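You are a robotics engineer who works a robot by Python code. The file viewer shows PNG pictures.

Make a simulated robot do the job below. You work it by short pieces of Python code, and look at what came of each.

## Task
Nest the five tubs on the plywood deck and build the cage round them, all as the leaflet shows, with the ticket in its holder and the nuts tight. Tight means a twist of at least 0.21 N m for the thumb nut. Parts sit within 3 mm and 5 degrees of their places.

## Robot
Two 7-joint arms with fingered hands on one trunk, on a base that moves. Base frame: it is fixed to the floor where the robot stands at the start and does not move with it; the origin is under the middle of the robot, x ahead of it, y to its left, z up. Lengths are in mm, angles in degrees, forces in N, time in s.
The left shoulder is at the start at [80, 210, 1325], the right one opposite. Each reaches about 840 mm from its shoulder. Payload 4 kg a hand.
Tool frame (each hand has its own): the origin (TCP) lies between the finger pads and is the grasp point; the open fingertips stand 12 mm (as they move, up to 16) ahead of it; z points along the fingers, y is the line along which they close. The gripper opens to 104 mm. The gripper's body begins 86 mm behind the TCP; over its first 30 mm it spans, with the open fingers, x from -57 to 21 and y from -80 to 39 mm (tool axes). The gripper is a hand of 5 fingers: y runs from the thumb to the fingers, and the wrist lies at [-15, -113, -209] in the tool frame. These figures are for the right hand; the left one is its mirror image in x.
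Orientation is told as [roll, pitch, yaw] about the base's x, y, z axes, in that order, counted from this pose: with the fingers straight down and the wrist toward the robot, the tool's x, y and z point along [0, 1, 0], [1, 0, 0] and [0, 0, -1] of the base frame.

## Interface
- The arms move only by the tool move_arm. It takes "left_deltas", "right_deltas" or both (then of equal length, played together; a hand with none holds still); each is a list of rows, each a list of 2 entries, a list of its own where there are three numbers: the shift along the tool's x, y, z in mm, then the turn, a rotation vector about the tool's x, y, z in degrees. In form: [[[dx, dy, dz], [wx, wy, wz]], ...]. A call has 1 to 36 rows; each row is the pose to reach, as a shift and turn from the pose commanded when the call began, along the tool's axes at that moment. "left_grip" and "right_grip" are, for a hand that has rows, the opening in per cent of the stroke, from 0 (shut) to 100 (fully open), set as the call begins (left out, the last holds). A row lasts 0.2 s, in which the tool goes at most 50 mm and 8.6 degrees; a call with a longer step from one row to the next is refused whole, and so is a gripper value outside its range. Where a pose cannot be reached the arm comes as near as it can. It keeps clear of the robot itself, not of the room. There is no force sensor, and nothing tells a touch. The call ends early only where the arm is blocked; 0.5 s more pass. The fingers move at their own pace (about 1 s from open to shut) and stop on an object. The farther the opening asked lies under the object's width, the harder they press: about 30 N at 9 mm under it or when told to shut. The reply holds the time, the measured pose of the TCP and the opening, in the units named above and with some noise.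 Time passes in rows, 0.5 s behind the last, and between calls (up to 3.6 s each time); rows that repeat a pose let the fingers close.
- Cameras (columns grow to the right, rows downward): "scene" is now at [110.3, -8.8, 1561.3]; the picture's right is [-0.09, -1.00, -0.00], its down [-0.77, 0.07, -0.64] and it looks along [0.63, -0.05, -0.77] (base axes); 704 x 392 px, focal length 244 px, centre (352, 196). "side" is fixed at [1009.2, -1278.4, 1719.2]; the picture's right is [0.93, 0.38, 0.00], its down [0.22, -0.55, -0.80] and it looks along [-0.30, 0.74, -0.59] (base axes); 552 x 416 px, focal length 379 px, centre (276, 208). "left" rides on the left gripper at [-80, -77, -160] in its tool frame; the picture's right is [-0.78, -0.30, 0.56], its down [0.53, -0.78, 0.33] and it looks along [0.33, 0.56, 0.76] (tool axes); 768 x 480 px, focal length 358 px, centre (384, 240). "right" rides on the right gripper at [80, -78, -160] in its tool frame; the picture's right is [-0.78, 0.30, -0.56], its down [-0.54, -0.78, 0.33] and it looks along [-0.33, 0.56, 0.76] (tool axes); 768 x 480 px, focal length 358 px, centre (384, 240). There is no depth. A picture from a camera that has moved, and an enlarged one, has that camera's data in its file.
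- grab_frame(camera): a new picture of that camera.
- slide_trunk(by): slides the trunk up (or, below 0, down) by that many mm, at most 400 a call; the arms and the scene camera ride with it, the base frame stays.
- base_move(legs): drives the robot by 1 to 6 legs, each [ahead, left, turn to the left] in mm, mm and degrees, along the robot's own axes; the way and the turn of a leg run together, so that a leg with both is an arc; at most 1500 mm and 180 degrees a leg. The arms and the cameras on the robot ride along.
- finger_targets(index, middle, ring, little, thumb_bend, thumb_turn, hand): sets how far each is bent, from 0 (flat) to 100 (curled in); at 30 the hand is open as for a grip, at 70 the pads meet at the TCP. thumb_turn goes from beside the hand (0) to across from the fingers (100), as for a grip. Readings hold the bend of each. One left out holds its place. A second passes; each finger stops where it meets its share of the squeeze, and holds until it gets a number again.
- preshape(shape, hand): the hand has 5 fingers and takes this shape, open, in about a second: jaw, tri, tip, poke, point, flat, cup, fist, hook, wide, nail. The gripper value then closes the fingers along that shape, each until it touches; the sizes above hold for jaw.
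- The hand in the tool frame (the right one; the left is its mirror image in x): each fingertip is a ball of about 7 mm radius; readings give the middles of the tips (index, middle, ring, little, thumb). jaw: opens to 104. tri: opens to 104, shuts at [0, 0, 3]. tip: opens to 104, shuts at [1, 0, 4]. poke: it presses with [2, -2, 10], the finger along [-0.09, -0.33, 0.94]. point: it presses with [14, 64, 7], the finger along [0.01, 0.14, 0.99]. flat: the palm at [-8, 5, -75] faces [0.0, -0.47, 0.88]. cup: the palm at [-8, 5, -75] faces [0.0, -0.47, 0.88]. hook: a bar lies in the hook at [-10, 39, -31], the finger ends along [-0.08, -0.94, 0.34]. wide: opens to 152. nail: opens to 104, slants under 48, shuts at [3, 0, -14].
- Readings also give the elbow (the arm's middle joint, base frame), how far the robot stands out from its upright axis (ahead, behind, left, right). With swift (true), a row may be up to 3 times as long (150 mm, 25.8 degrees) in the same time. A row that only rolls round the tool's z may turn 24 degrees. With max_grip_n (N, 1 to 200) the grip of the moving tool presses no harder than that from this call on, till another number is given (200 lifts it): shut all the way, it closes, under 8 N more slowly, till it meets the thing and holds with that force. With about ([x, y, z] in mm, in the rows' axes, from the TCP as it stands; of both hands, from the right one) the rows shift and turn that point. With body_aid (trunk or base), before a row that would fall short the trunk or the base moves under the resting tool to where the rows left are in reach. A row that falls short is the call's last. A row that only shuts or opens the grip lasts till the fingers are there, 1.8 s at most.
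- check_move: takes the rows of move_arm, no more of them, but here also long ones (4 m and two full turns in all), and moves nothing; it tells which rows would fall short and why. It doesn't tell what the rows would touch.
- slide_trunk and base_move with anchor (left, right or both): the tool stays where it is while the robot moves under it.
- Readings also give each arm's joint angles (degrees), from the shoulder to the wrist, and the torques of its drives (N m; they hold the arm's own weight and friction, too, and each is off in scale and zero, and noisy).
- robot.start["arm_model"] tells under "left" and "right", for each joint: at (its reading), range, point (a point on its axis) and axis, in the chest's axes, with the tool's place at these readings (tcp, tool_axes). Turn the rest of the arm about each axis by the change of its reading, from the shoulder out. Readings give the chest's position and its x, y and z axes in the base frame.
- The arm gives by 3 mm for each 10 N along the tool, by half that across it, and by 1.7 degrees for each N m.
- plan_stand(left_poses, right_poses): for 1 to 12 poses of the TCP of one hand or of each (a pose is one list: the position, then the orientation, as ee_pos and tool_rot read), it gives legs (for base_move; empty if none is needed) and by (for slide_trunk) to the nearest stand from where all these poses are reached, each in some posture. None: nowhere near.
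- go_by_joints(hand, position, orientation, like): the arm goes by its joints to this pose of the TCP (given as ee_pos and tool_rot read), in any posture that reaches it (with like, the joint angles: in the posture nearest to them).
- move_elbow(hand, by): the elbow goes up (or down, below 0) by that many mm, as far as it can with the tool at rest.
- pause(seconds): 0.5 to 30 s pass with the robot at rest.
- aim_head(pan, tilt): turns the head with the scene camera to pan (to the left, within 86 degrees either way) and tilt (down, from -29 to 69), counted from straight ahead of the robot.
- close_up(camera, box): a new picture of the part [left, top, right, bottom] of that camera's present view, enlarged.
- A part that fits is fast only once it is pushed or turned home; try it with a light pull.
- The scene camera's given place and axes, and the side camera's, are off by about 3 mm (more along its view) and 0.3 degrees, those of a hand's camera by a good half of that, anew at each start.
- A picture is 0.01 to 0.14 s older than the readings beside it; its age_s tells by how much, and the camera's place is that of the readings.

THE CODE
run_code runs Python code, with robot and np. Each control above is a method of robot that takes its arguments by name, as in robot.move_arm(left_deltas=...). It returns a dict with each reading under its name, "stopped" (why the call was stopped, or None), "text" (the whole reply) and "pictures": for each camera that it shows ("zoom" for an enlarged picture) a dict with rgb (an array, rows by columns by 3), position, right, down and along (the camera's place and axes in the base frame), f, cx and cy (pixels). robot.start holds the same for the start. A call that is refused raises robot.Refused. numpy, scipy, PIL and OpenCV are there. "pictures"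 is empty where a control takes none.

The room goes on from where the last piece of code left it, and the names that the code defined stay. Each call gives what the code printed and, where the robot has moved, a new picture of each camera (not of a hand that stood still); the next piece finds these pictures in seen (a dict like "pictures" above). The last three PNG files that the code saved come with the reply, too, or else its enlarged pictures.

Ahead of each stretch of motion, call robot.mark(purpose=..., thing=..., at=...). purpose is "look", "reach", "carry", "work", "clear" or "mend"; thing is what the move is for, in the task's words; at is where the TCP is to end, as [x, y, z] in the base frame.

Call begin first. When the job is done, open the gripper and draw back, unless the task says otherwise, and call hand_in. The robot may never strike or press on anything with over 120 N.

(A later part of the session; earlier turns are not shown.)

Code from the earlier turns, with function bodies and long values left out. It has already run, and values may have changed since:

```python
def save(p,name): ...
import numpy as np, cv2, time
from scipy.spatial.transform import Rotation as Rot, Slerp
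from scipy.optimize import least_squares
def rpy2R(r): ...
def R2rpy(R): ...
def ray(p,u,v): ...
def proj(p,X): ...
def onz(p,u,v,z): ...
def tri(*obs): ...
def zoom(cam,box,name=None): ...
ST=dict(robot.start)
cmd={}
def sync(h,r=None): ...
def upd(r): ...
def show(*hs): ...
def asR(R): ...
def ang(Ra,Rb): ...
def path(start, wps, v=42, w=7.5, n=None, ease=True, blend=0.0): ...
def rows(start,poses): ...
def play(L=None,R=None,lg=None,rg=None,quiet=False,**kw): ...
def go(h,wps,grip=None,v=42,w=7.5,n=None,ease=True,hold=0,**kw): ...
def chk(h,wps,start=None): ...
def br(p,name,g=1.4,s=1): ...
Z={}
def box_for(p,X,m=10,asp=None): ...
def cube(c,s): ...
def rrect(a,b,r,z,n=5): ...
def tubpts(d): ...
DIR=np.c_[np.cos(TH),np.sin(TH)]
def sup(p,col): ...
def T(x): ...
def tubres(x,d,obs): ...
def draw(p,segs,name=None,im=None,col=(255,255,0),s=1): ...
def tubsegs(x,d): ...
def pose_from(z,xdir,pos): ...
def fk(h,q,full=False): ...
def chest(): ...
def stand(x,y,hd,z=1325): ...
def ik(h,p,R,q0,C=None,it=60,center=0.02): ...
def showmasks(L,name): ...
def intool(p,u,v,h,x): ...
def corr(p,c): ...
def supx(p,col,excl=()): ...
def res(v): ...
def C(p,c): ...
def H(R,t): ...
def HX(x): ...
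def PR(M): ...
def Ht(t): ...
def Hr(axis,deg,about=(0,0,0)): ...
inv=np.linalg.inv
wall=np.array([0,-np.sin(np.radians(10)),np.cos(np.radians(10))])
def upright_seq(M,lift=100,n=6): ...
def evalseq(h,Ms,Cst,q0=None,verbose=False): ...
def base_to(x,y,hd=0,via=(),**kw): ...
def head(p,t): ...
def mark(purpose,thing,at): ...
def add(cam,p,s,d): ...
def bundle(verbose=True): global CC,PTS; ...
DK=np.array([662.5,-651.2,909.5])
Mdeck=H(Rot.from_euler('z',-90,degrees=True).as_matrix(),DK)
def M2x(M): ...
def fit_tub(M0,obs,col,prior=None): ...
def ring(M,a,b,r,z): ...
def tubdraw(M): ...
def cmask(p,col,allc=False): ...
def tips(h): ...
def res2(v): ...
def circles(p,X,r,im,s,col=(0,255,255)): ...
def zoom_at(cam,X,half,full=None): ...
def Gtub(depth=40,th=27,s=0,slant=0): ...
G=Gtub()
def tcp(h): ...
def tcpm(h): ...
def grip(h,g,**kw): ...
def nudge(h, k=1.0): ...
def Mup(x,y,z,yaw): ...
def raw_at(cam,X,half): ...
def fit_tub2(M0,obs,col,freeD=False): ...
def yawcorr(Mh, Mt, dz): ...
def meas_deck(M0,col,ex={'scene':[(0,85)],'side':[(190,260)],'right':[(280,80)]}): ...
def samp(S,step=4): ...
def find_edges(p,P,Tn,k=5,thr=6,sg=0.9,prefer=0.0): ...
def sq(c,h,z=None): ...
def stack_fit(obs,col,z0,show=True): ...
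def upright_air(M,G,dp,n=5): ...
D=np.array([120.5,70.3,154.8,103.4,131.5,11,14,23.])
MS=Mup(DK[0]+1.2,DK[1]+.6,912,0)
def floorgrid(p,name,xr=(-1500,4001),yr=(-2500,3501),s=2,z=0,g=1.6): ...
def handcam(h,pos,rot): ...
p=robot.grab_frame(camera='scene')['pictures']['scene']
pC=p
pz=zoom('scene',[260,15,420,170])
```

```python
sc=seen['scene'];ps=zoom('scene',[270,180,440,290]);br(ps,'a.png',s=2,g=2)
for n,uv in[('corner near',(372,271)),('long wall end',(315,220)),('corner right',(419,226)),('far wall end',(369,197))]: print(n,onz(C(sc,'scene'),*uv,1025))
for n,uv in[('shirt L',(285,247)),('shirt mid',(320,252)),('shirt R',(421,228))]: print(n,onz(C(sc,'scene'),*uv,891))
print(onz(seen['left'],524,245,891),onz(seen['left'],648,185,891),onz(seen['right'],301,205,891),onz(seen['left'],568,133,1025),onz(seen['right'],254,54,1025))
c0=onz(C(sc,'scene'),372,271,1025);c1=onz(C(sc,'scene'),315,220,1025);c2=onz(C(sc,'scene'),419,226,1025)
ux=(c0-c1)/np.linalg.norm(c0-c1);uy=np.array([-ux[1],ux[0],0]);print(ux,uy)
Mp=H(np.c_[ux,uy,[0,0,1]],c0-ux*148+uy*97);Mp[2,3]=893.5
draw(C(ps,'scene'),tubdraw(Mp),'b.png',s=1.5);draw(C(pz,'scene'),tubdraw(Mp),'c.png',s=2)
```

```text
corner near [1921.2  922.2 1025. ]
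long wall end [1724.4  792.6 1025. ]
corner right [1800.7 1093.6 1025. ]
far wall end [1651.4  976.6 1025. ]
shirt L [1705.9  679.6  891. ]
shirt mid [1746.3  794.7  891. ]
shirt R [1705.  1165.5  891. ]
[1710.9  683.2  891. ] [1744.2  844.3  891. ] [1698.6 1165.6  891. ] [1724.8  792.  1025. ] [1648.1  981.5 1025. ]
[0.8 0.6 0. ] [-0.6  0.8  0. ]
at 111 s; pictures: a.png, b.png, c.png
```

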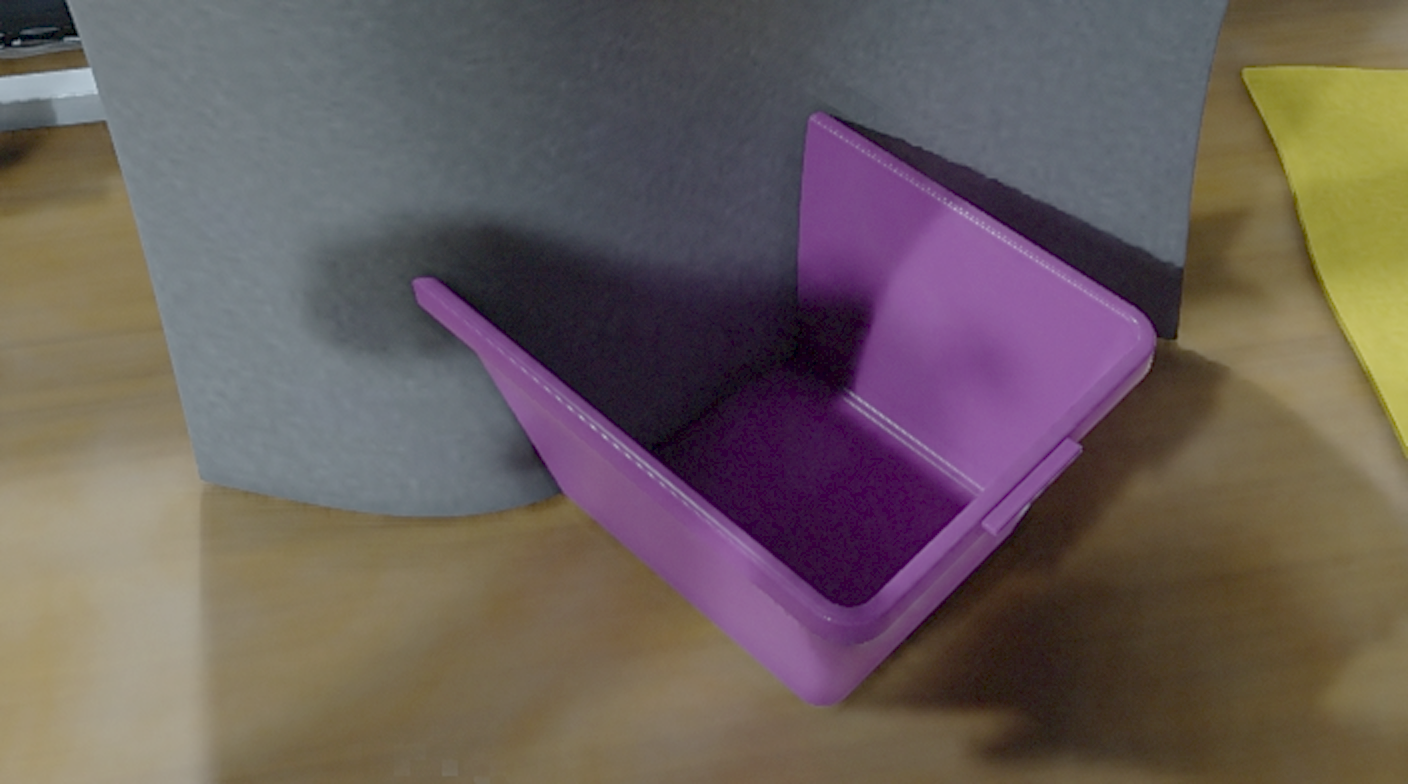

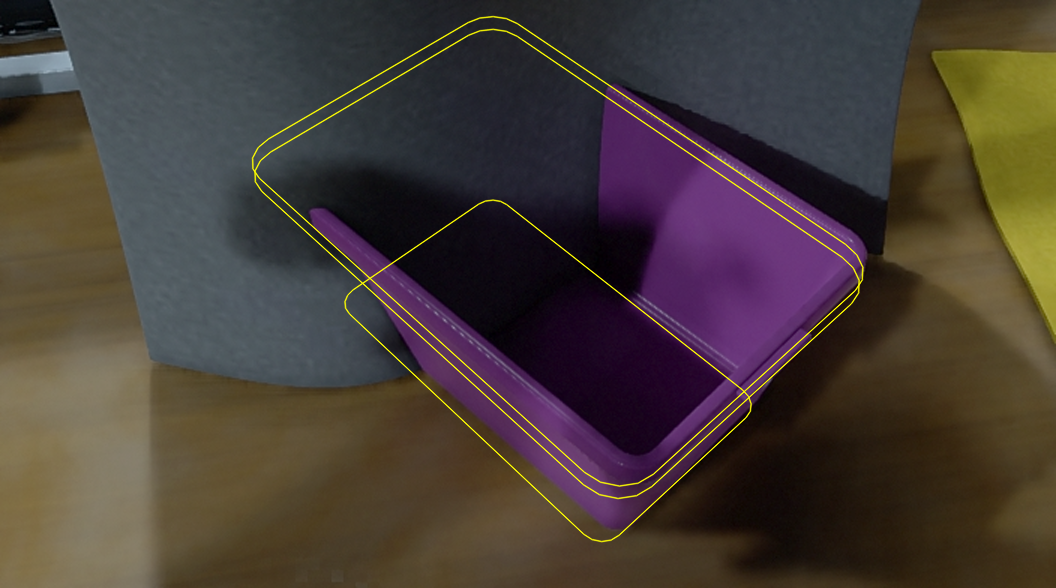

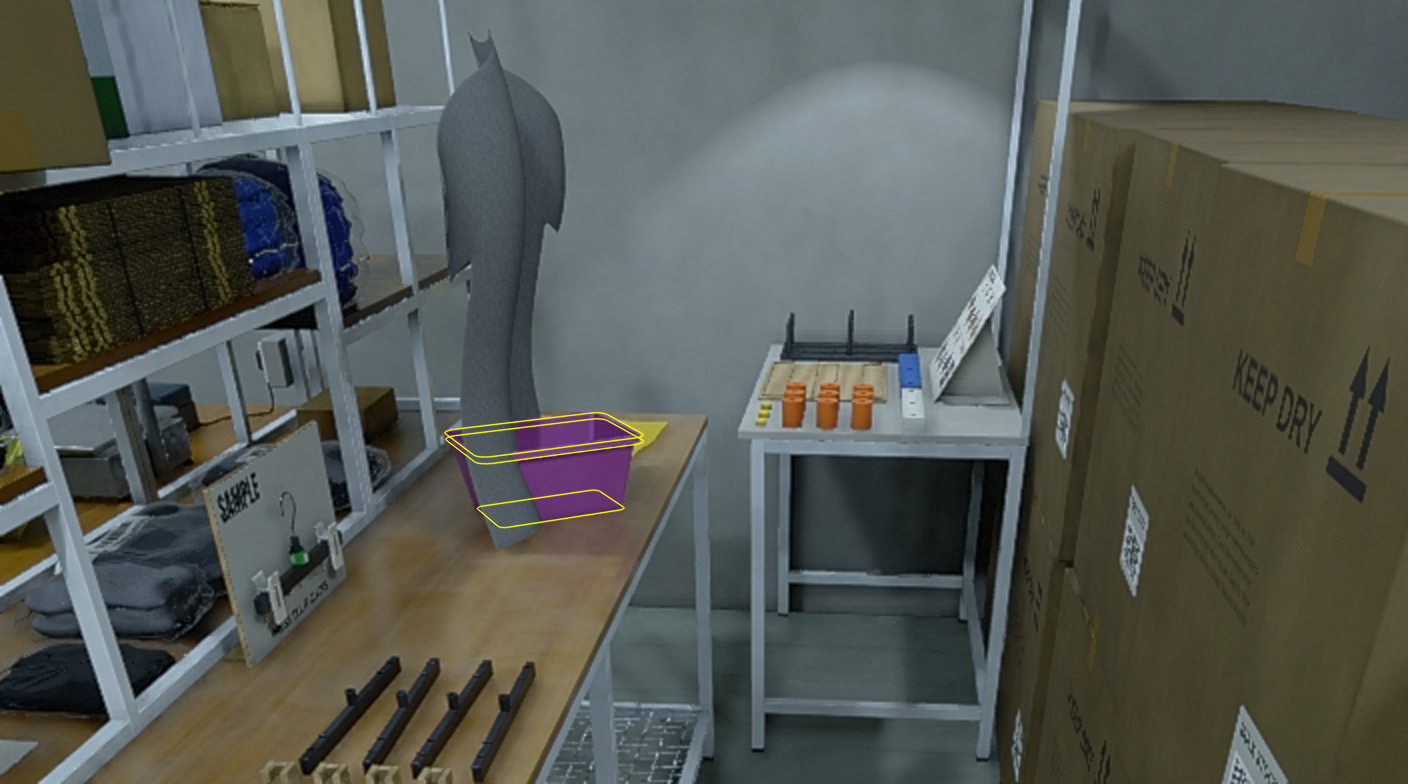

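```python
oo=[(C(ps,'scene'),supx(ps,'purple',[(140,300)])),(C(seen['right'],'right'),supx(seen['right'],'purple',[(195,355)])),(C(pz,'scene'),supx(pz,'purple',[(90,265)]))]
def Mf(v): return H(Rot.from_euler('z',v[2],degrees=True).as_matrix(),[v[0],v[1],893+v[3]])
f=least_squares(lambda v:np.r_[tubres(M2x(Mf(v)),D,oo),v[3]*2],[Mp[0,3],Mp[1,3],33,0],loss='soft_l1');print(f.x,np.median(abs(f.fun)))
Mp=Mf(f.x);draw(C(ps,'scene'),tubdraw(Mp),'a.png',s=1.5);draw(C(seen['right'],'right'),tubdraw(Mp),'b.png',s=1.5)
Gp=Gtub(s=18);print((Mp@Gp)[:3,3],R2rpy((Mp@Gp)[:3,:3]))
Mc=H(Rot.from_euler('z',70,degrees=True).as_matrix(),[1880,760,1075])
sp=[Mp@Ht(wall*110),Mp@Ht(wall*60),Mp,Ht([60,0,40])@Mp,Mc]
evalseq('left',[m@Gp for m in sp],chest(),verbose=True);show()
```

```text
[1735.3  931.2   33.5   -4.1] 1.6871644107846495
[1799.1  867.3  984.3] [  0.  -37.  123.5]
[1809.7  851.4 1092.6] [  0.  -37.  123.5] q [ 38.7  67.4 -96.9  93.1  63.7 -10.9   3.4] err 0.0 0.0 elbow [2063.7  400.9 1210.2] wrist [1916.7  662.5 1191.4]
[1804.9  858.6 1043.4] [  0.  -37.  123.5] q [  36.1   64.4 -102.1   86.7   65.    -3.8   -0.4] err 0.0 0.0 elbow [2059.8  413.8 1197.3] wrist [1911.9  669.7 1142.2]
[1799.1  867.3  984.3] [  0.  -37.  123.5] q [  30.9   62.6 -109.1   77.    62.4    6.6    2.9] err 0.0 0.0 elbow [2047.1  435.7 1190.8] wrist [1906.1  678.4 1083.1]
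[1859.1  867.3 1024.3] [  0.  -37.  123.5] q [ 44.6  42.9 -94.8  95.4  54.6 -17.1 -12.4] err 0.0 0.0 elbow [2136.2  431.2 1104.4] wrist [1966.2  678.4 1123.1]
[1969.3  746.6 1170.4] [  0. -37. 160.] q [  70.8   20.4 -112.4  146.   -16.6  -72.3   30.6] err 2.3 0.1 elbow [2249.4  477.5 1044.5] wrist [2166.2  660.2 1268.3]
left pos [1933.2, 601.3, 1190.3] rot [0.2, -14.9, 174.3] w 41.4 | cmd [1934.4  601.3 1190.7] [  0.2 -14.9 174.3] q [66.6, 66.1, -64.2, 138.3, 47.9, -92.3, 46.2] elbow [2175.2, 333.8, 1196.8]
right pos [2046.5, 1210.0, 1170.0] rot [-0.2, -15.2, -175.3] w 46.9 | cmd [2046.5 1208.8 1170.7] [  -0.3  -15.2 -175.3] q [94.3, 33.5, -21.6, 126.4, 72.4, -111.2, -21.6] elbow [2291.0, 1161.7, 1064.1]
at 111 s; pictures: a.png, b.png
```

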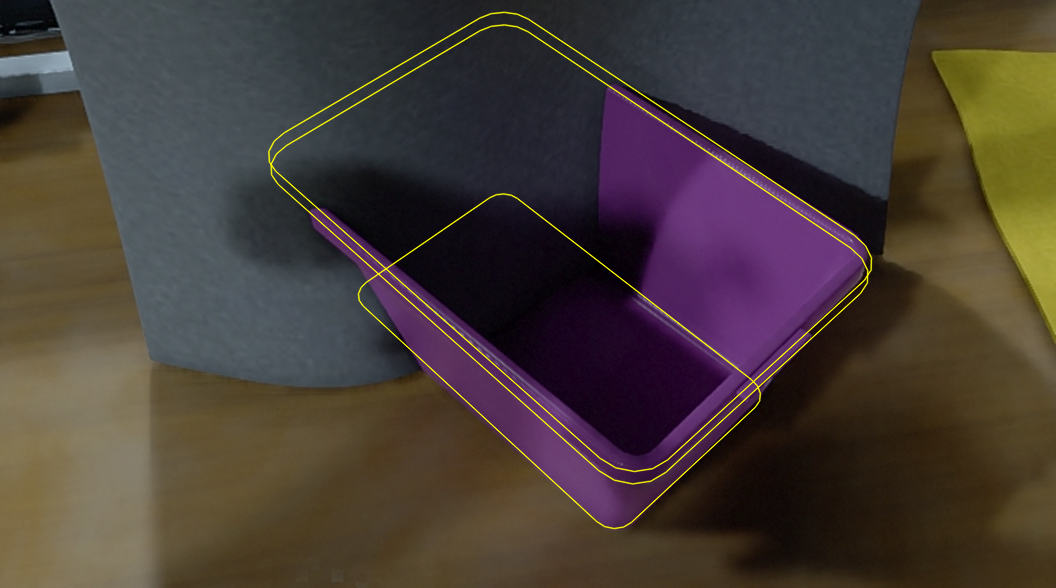

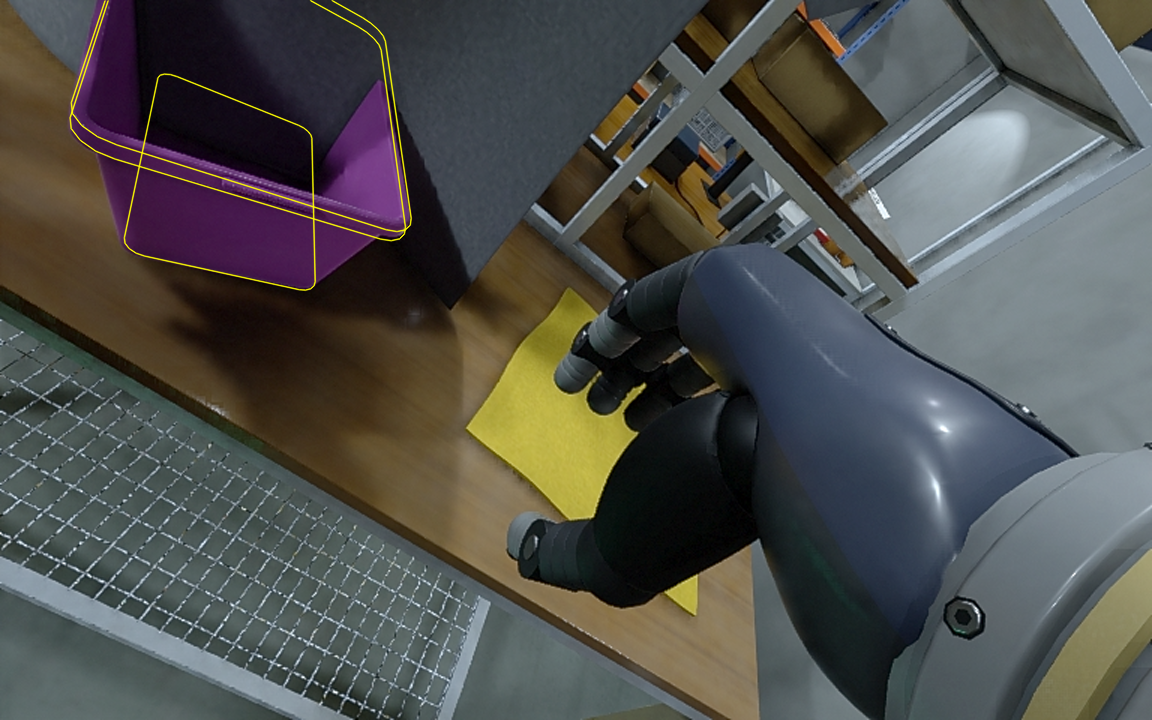

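```python
Mp[2,3]=891
def Myaw(x,y,z,a): return H(Rot.from_euler('z',a,degrees=True).as_matrix(),[x,y,z])
out=[Ht([0,0,12])@Mp,Myaw(1820,950,930,25),Myaw(1915,900,1000,8),Myaw(1925,760,1075,0)]
evalseq('left',[m@Gp for m in [Mp]+out],chest(),verbose=True)
chk('left',[PR(m@Gp) for m in [Mp@Ht(wall*110),Mp@Ht(wall*60),Mp]+out])
mark('reach','purple tub',(Mp@Gp)[:3,3])
go('left',[([1850,780,1140],[0,-30,140]),PR(Mp@Ht(wall*100)@Gp),PR(Mp@Ht(wall*62)@Gp)],grip=65)
nudge('left',.7)
e=robot.grab_frame(camera='left')['pictures']['left'];draw(C(e,'left'),tubdraw(Mp),'a.png',s=1.5)
```

```text
[1799.1  867.3  986.4] [  0.  -37.  123.5] q [  32.    60.  -105.8   77.3   39.4    4.1   22.5] err 0.0 0.0 elbow [2056.   434.8 1177.8] wrist [1906.1  678.4 1085.2]
[1799.1  867.3  998.4] [  0.  -37.  123.5] q [  32.4   61.2 -105.2   79.1   39.1    2.6   23.7] err 0.0 0.0 elbow [2054.7  431.6 1183.2] wrist [1906.1  678.4 1097.2]
[1873.7  877.4 1025.4] [  0. -37. 115.] q [  37.6   65.6 -110.7   92.8   38.6    1.6   24.6] err 0.0 0.0 elbow [2060.9  406.8 1205.8] wrist [1951.7  674.8 1124.2]
[1945.1  814.9 1095.4] [  0. -37.  98.] q [  44.9   93.7 -122.5  104.7   29.7   25.4   46.3] err 0.0 0.0 elbow [2068.6  367.  1353. ] wrist [1960.4  598.3 1194.2]
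[1943.   671.5 1170.4] [  0. -37.  90.] q [  65.7  101.7 -112.7   96.3    4.4   59.8   72. ] err 0.0 0.0 elbow [2164.7  315.2 1391.1] wrist [1928.   454.9 1269.2]
every row is in reach
left fingertips at the last pose, as now bent (base frame): [[1948.0, 697.0, 1184.0], [1931.0, 697.0, 1184.0], [1914.0, 695.0, 1188.0], [1899.0, 689.0, 1198.0], [1942.0, 651.0, 1150.0]]
left pos [1805.0, 858.5, 1047.7] rot [0.0, -37.1, 123.6] w 69.1 | cmd [1805.1  858.3 1047.5] [  0.  -37.  123.5] q [37.1, 63.7, -101.0, 88.2, 62.1, -5.2, 1.5] elbow [2060.9, 412.1, 1190.6]
at 113 s; pictures: scene, left, side, a.png
```

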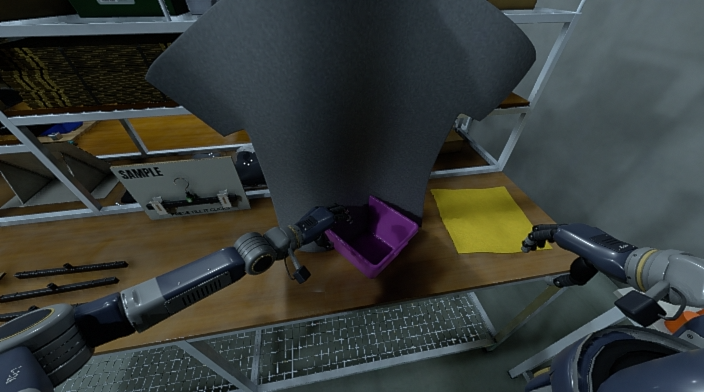

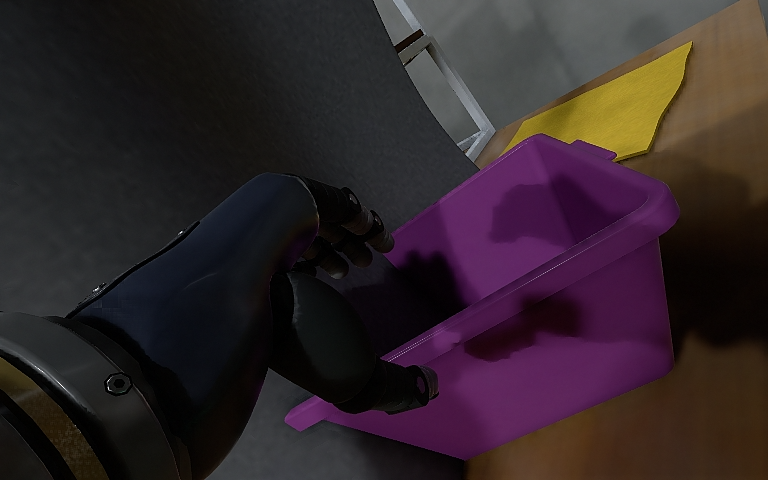

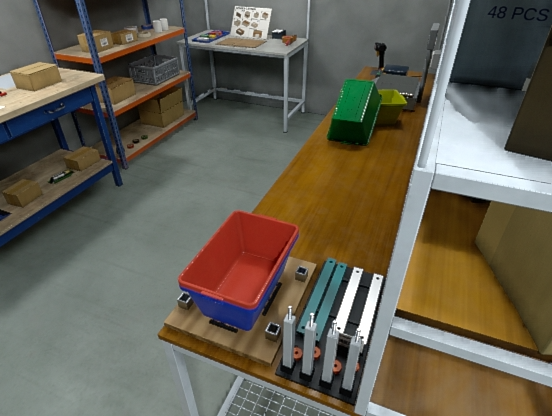

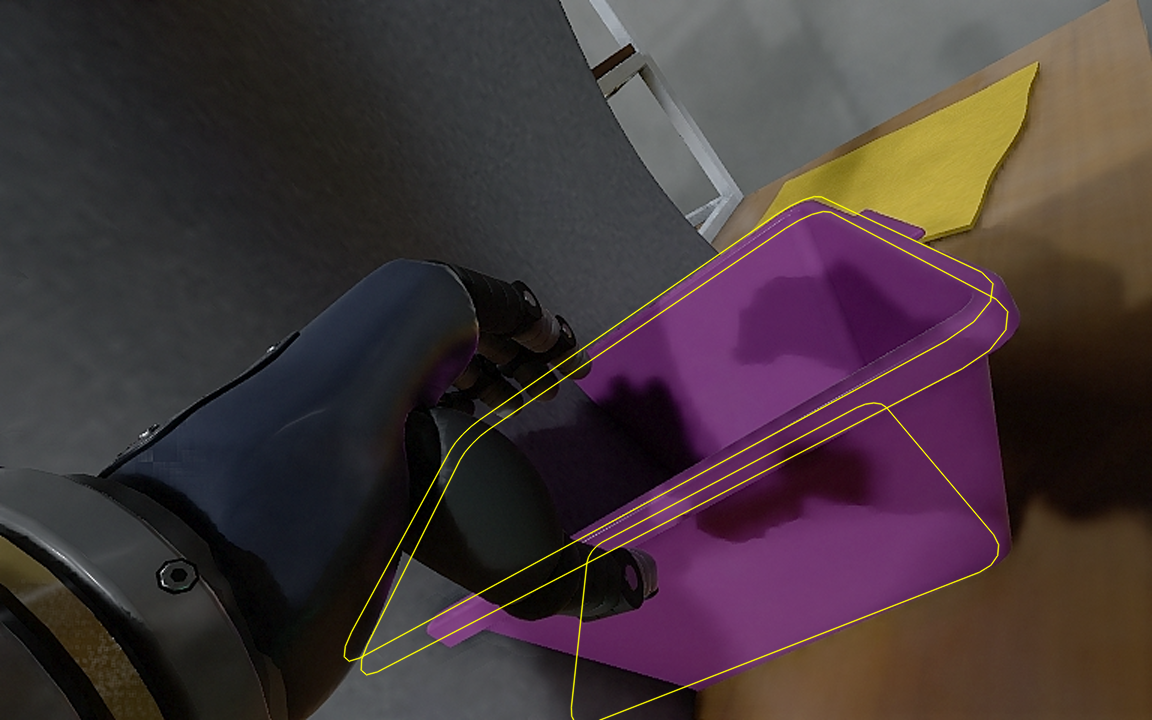

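```python
Mp=Mp@Ht([0,-3,1])
go('left',[PR(Mp@Gp)],v=22)
grip('left',0);print(ST['left_bend'],ST['left_fingertips'])
mark('carry','purple tub',(Ht([0,0,65])@Mdeck@G)[:3,3])
go('left',[PR(Ht([0,0,10])@Mp@Gp),PR(Ht([22,14,18])@Mp@Gp)],v=12)
```

```text
left pos [1800.4, 865.7, 987.1] rot [0.0, -37.1, 123.6] w 69.1 | cmd [1800.8  864.8  987.4] [  0.  -37.  123.5] q [32.8, 61.7, -108.1, 79.1, 61.8, 5.2, 1.7] elbow [2051.5, 428.3, 1187.4]
left pos [1800.3, 865.2, 986.7] rot [0.0, -36.6, 123.7] w 0.1 | cmd [1800.8  864.8  987.4] [  0.  -37.  123.5] q [32.8, 61.7, -107.9, 79.2, 61.9, 4.6, 1.7] elbow [2051.5, 428.3, 1187.4]
[71.0, 72.0, 72.0, 72.0, 67.0, 100.0] [[-5.7, 3.3, 4.2], [12.1, 0.6, 2.8], [26.9, -1.7, 0.3], [42.7, 1.9, -12.6], [-1.2, -8.8, 1.8]]
left pos [1822.0, 878.0, 1006.6] rot [-0.1, -36.5, 123.7] w 0.1 | cmd [1822.8  878.8 1005.4] [  0.  -37.  123.5] q [36.4, 52.6, -98.5, 86.0, 55.8, -7.1, -3.1] elbow [2083.0, 433.8, 1142.9]
at 119 s; pictures: scene, left, side
```

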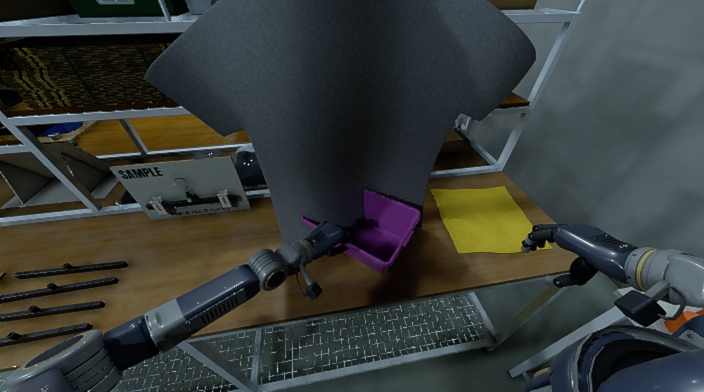

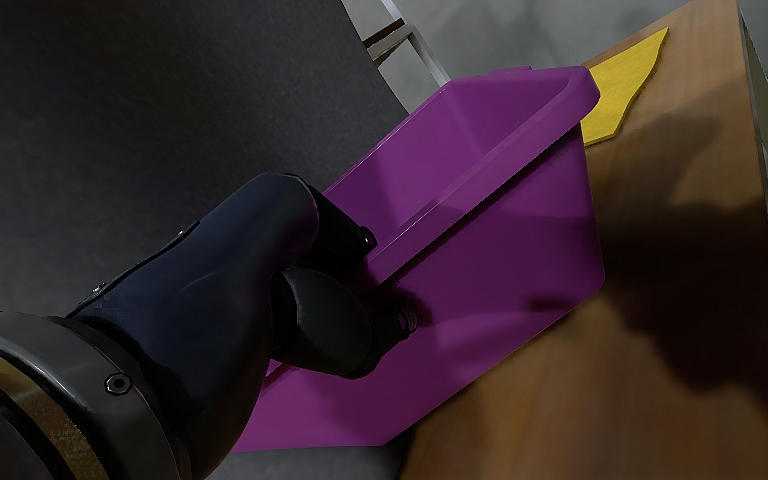

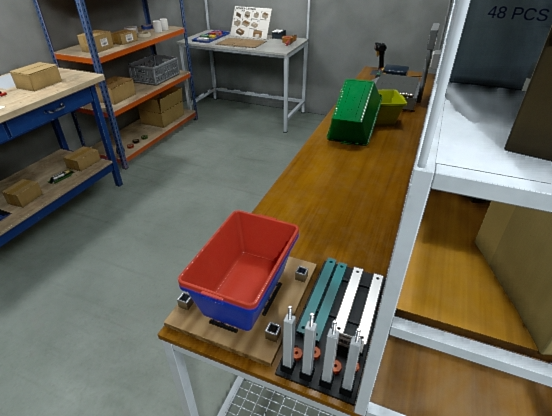

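```python
go('left',[([1885,895,1030],[0,-36,112]),([1960,840,1100],[0,-35,94]),([1975,760,1175],[0,-34,84])],v=28,w=5)
print(ST['stands out'],ST['left_fingertips'])
```

```text
left pos [1974.0, 759.2, 1175.9] rot [0.0, -33.8, 83.8] w 0.1 | cmd [1975.  760. 1175.] [ -0. -34.  84.] q [43.4, 41.1, -47.8, 105.0, 103.2, -89.4, -48.7] elbow [2142.9, 452.1, 1090.1]
[464.0, 270.0, 417.0, 484.0] [[-5.7, 3.3, 4.2], [13.6, 0.3, 2.6], [26.7, -0.7, -0.5], [42.7, 1.9, -12.6], [0.5, -9.1, 1.4]]
at 124 s; pictures: scene, left, side
```

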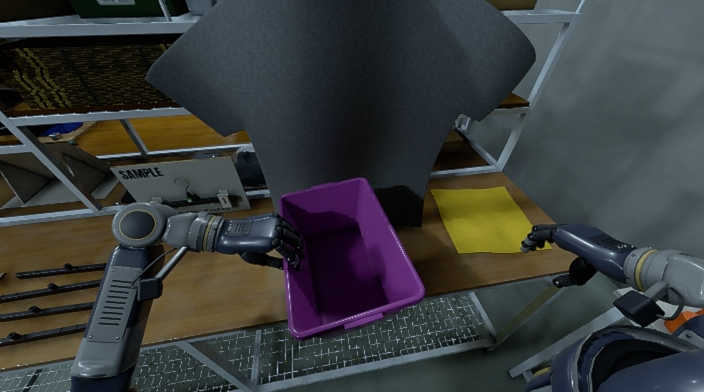

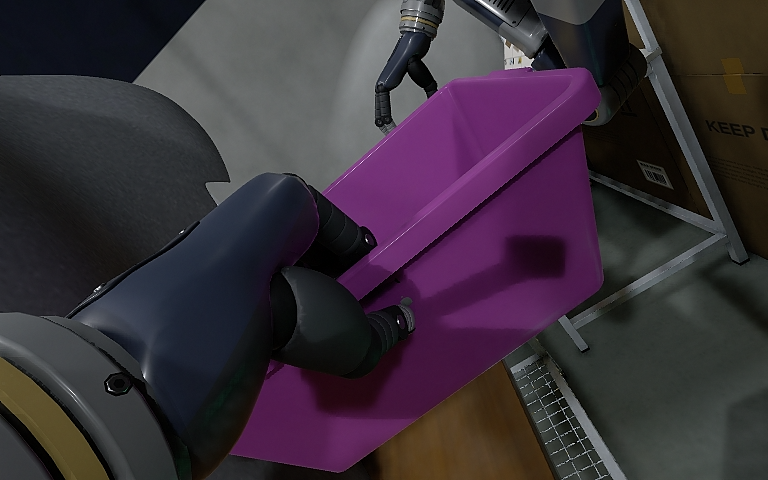

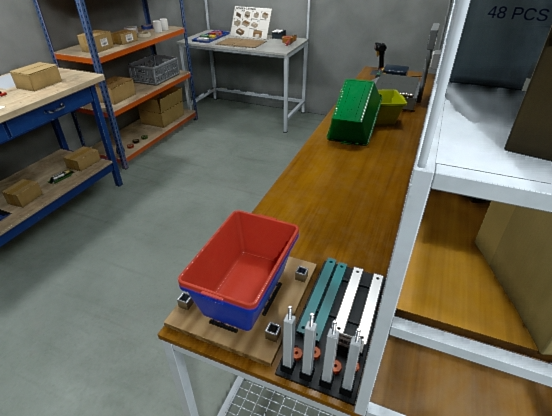

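```python
base_to(2350,-1100,180,via=[(2350,-200,180)])
base_to(1000,-1600,90,via=[(2280,-1430,145),(1850,-1580,105)])
print(ST['left_fingertips'])
```

```text
[[np.float64(-6.2), np.float64(999.4), 0.4], [np.float64(-0.0), np.float64(900.0), 0]] -> [2346.3, -1093.6, 179.6] stopped None
[[np.float64(-39.7), np.float64(345.9), -34.6], [np.float64(126.3), np.float64(447.3), -40], [np.float64(91.4), np.float64(847.8), -15]] -> [997.1, -1606.0, 89.8] stopped None
[[-5.7, 3.3, 4.2], [10.7, 0.3, 3.1], [27.4, -2.3, -0.7], [42.7, 1.9, -12.6], [-1.1, -9.2, 1.7]]
at 143 s; pictures: scene, right, left, side
```

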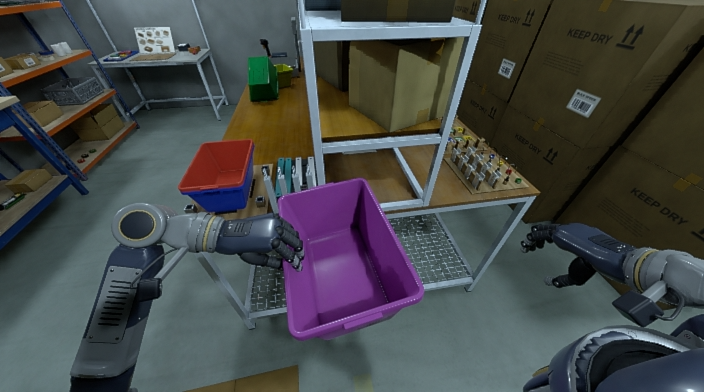

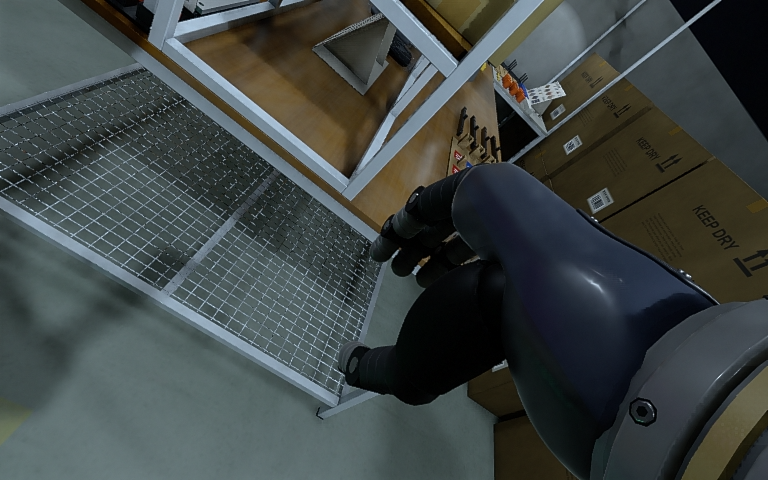

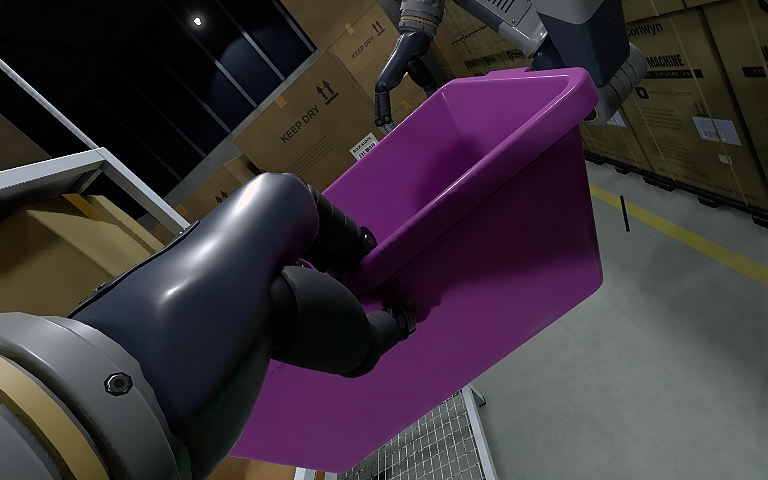

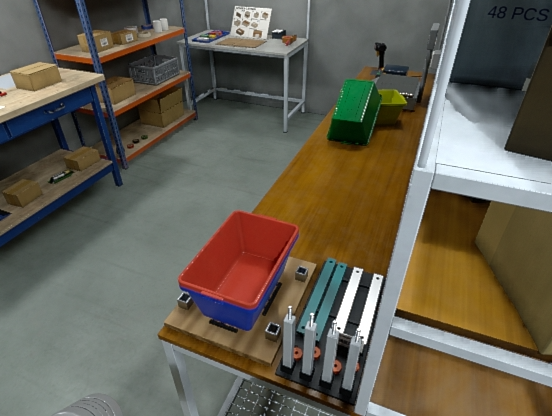

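```python
Z['s_end']=zoom('scene',[170,90,400,220]);br(Z['s_end'],'a.png',s=2,g=1.5)
base_to(10,-760,0,via=[(150,-1550,75),(0,-1150,25)]);head(10,52)
show();print(ST['left_fingertips'])
```

```text
[[np.float64(-56.7), np.float64(849.4), -14.8], [np.float64(216.8), np.float64(384.1), -50], [np.float64(94.9), np.float64(381.6), -25]] -> [3.1, -760.3, 0.2] stopped None
left pos [376.0, -718.9, 1174.8] rot [0.1, -33.7, -95.7] w 0.1 | cmd [ 376.  -718.4 1174.8] [  0.  -33.9 -95.7] q [43.4, 40.9, -47.9, 105.0, 103.1, -89.4, -48.8] elbow [205.3, -412.3, 1085.7]
right pos [307.0, -1168.1, 1169.9] rot [-0.1, -15.1, 5.1] w 46.9 | cmd [  307.1 -1167.6  1170. ] [ -0.1 -15.1   5.1] q [94.3, 33.6, -21.6, 126.4, 72.5, -111.2, -21.6] elbow [65.8, -1119.2, 1064.1]
[[-5.7, 3.3, 4.2], [10.7, 0.3, 3.1], [27.4, -2.3, -0.7], [42.7, 1.9, -12.6], [-1.1, -9.2, 1.7]]
at 153 s; pictures: scene, right, left, side, a.png
```

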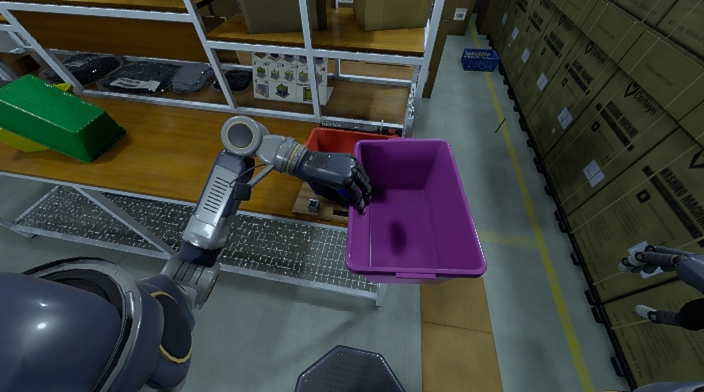

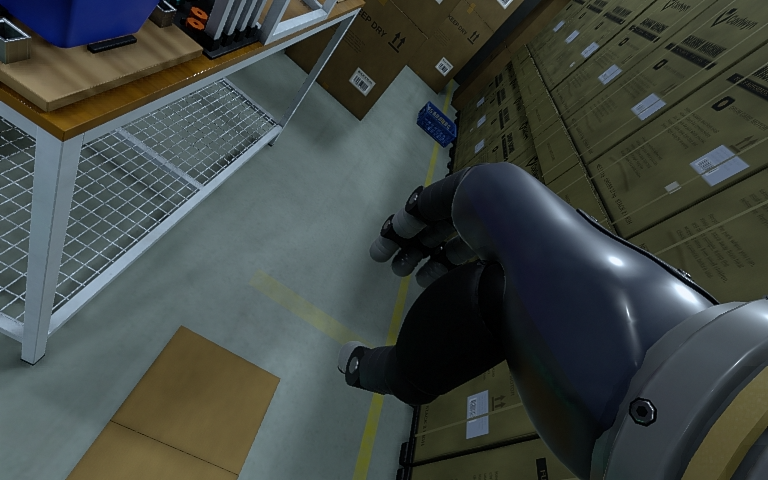

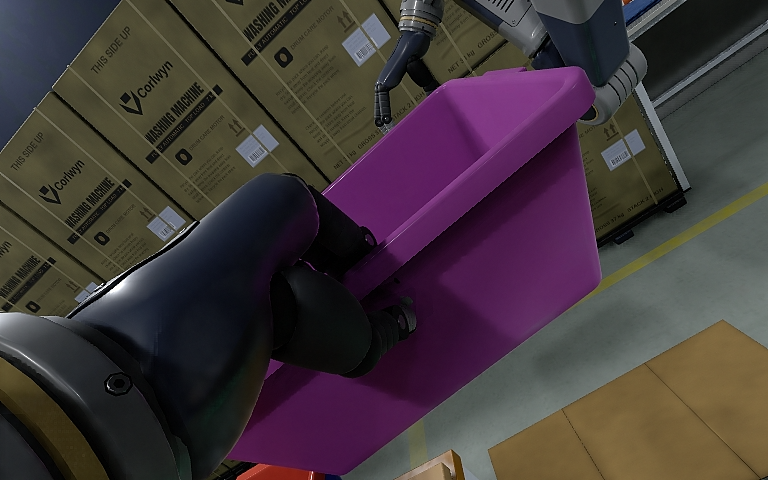

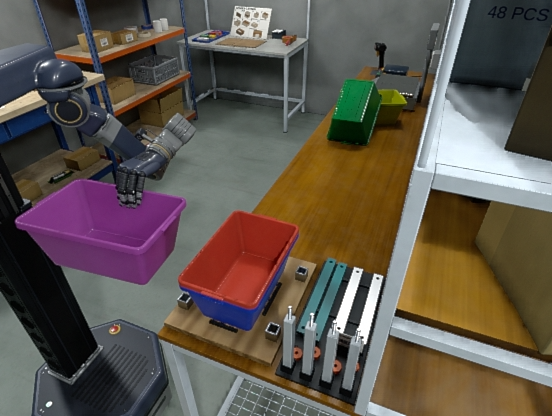

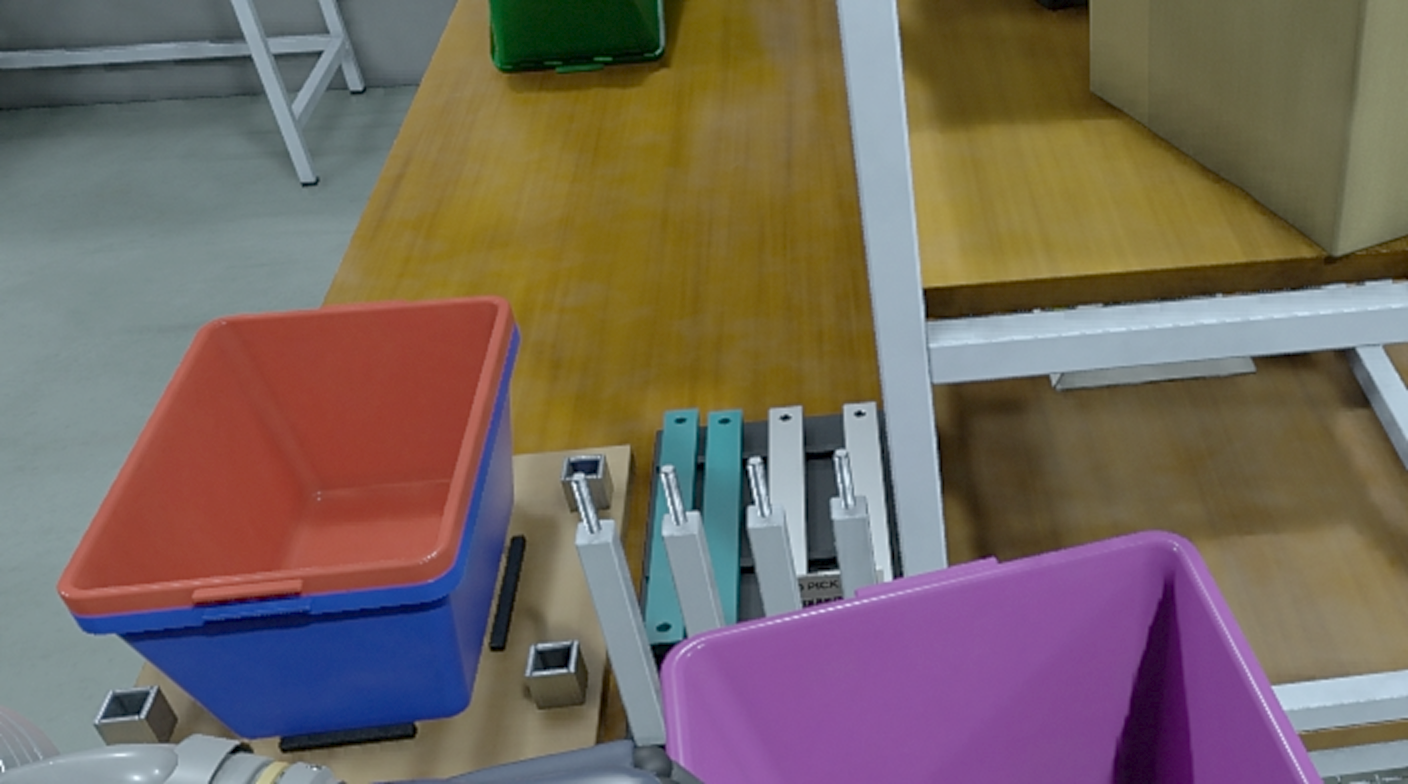

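```python
b=raw_at('side',DK+[0,0,80],190)
x=stack_fit([('side',b,[]),('scene',Z['s_end'],[])],'red',924)
M0=Hr([0,0,1],12,cmd['left'][0])@tcp('left')@inv(Gp)
Mh=meas_deck(M0,'purple',{'scene':[],'side':[],'left':[(100,260)]})
Gh=inv(Mh)@tcp('left');print(R2rpy((MS@Gh)[:3,:3]),(MS@Gh)[:3,3])
```

```text
dx,dy,yaw,dz [-6.83, 5.58, -0.08, 37.59] [ 47.1  62.  154.2 102.6  90.9   9.6  15.5  19. ] 1.72
fit purple [ 396.7 -804.6 1084. ] euler [ -1.5  -3.1 -82.8] median 0.44 camshift [ 1.7  1.9 -3.5  0.1  0.2  0.  -0.6  1.5 -7. ] 
[  0.9 -30.5 -13.3] [ 580.7 -663.  1007.1]
at 153 s; pictures: a.png, b.png, c.png
```

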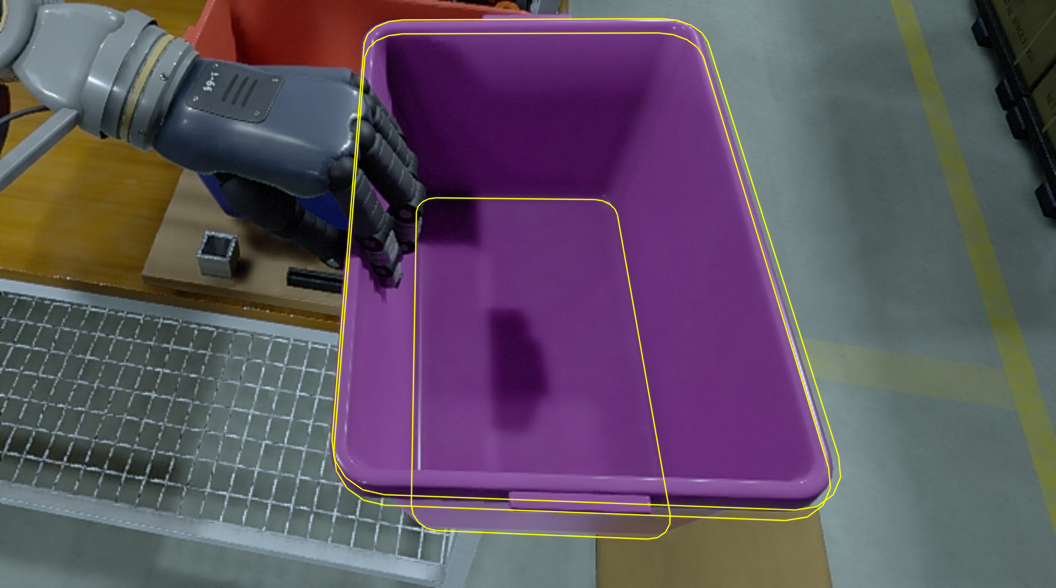

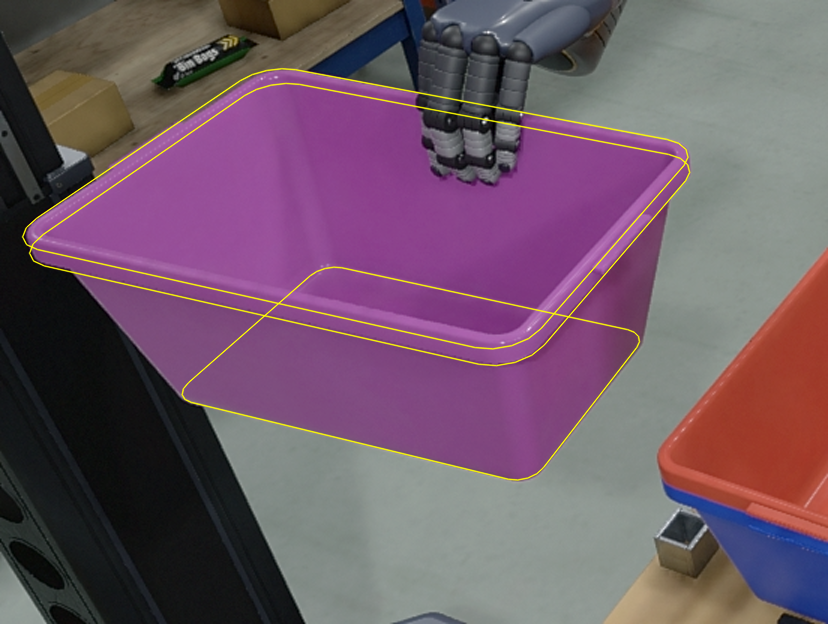

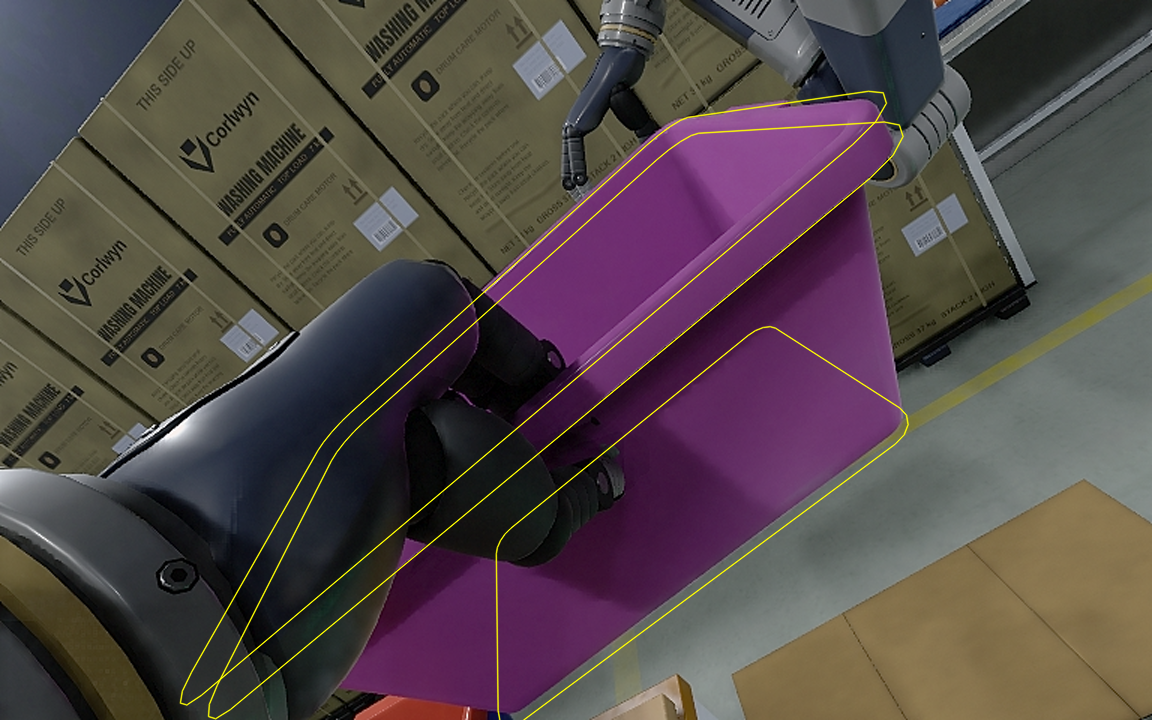

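```python
c=Mh[:3,3]+[0,0,60]
a=raw_at('scene',c,190);b2=raw_at('side',c,190);e=robot.grab_frame(camera='left')['pictures']['left']
Mh=fit_tub2(Mh,[('scene',a,[(200,225)]),('side',b2,[]),('left',e,[(100,260)])],'purple',True)
def rimfit(obs,col,z0,free=True):
    oo=[(C(p,c),supx(p,col,ex)) for c,p,ex in obs]
    def res(v):
        M=Mup(DK[0]+v[0],DK[1]+v[1],z0+v[3],v[2]);d=D.copy();d[2]+=v[4];d[3]+=v[5];d[7]+=v[6];X=tubpts(d)[20:]@M[:3,:3].T+M[:3,3];out=[]
        for p,(s,ok) in oo: out.append((((proj(p,X)@DIR.T).max(0)-s)*np.linalg.norm(X.mean(0)-p['position'])/p['f'])[ok])
        return np.r_[np.concatenate(out),v[3]*.3,v[4:]*(.3 if free else 30)]
    f=least_squares(res,np.zeros(7),loss='soft_l1');print(col,'dx,dy,yaw',np.round(f.x[:3],2).tolist(),'top z',round(z0+f.x[3]+D[4],1),'half',D[2:4]+f.x[4:6],'r',round(D[7]+f.x[6],1),np.median(abs(f.fun)).round(2));return f.x
x=rimfit([('side',b,[]),('scene',Z['s_end'],[])],'red',924)
draw(C(b,'side'),tubdraw(Mup(DK[0]+x[0],DK[1]+x[1],924+x[3],x[2]))[1:]+tubdraw(Ht([0,0,2.5])@Mdeck)[:1],'a.png',s=2)
```

```text
fit purple [ 398.6 -806.3 1082.3] euler [ -1.6  -3.1 -82.8] median 0.41 camshift [ 4.   0.2 -1.3 -0.1  0.5  0.4 -2.2  0.5 -3.3] [115.2  65.2 153.8 102.2 134.2  10.8   2.9  20.2]
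red dx,dy,yaw [-6.46, 4.34, -0.22] top z 1053.9 half [153.  101.8] r 17.4 1.68
at 153 s; pictures: a.png
```

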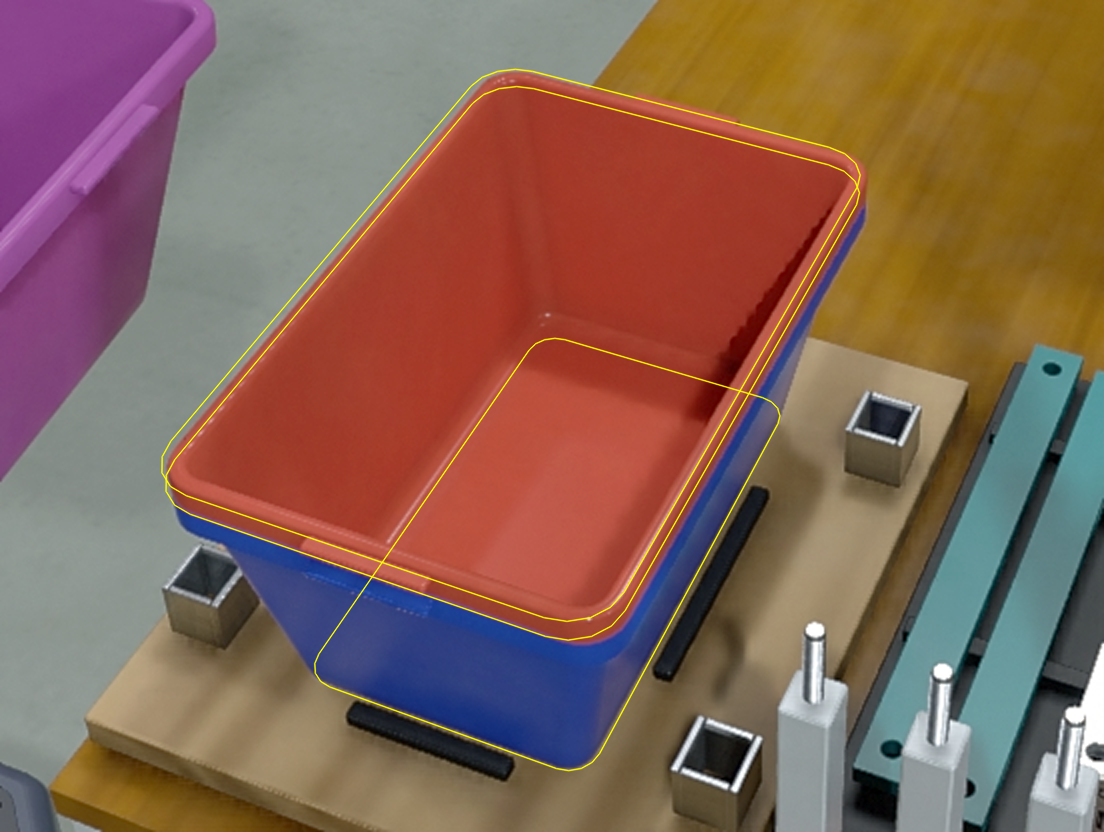

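```python
D=np.array([119.5,69.5,153.8,102.6,132,11,12,21.])
MS=Mup(DK[0]-1,DK[1]+.5,912,0)
Gh=inv(Mh)@tcp('left')
w1=Mup(500,-740,1098,-45)@Gh
wp=[PR(w1),PR(Ht([-30,-8,185])@Hr([0,0,1],-10,MS[:3,3])@MS@Gh),PR(Ht([0,0,160])@MS@Gh),PR(Ht([0,0,105])@MS@Gh)]
chk('left',wp)
go('left',wp,v=30,w=6)
Mh=meas_deck(tcp('left')@inv(Gh),'purple',{'scene':[(20,170)],'side':[(50,260)],'left':[(20,260)]})
```

```text
every row is in reach
left fingertips at the last pose, as now bent (base frame): [[580.0, -671.0, 1112.0], [581.0, -654.0, 1112.0], [581.0, -638.0, 1115.0], [581.0, -623.0, 1127.0], [570.0, -664.0, 1108.0]]
left pos [577.2, -664.7, 1115.2] rot [0.9, -30.5, -13.8] w 0.1 | cmd [ 576.6 -664.8 1113.9] [  1.  -30.5 -13.4] q [33.9, 29.8, -55.2, 109.2, 5.9, -59.7, 20.2] elbow [188.6, -459.4, 1055.9]
fit purple [ 668.8 -650.3 1016.2] euler [-0.3 -2.  -0.2] median 0.25 camshift [ 1.3 -0.3 -0.7 -0.3  0.3  0.1 -0.6  2.7  0.5]
at 158 s; pictures: scene, left, side, a.png, b.png, c.png
```

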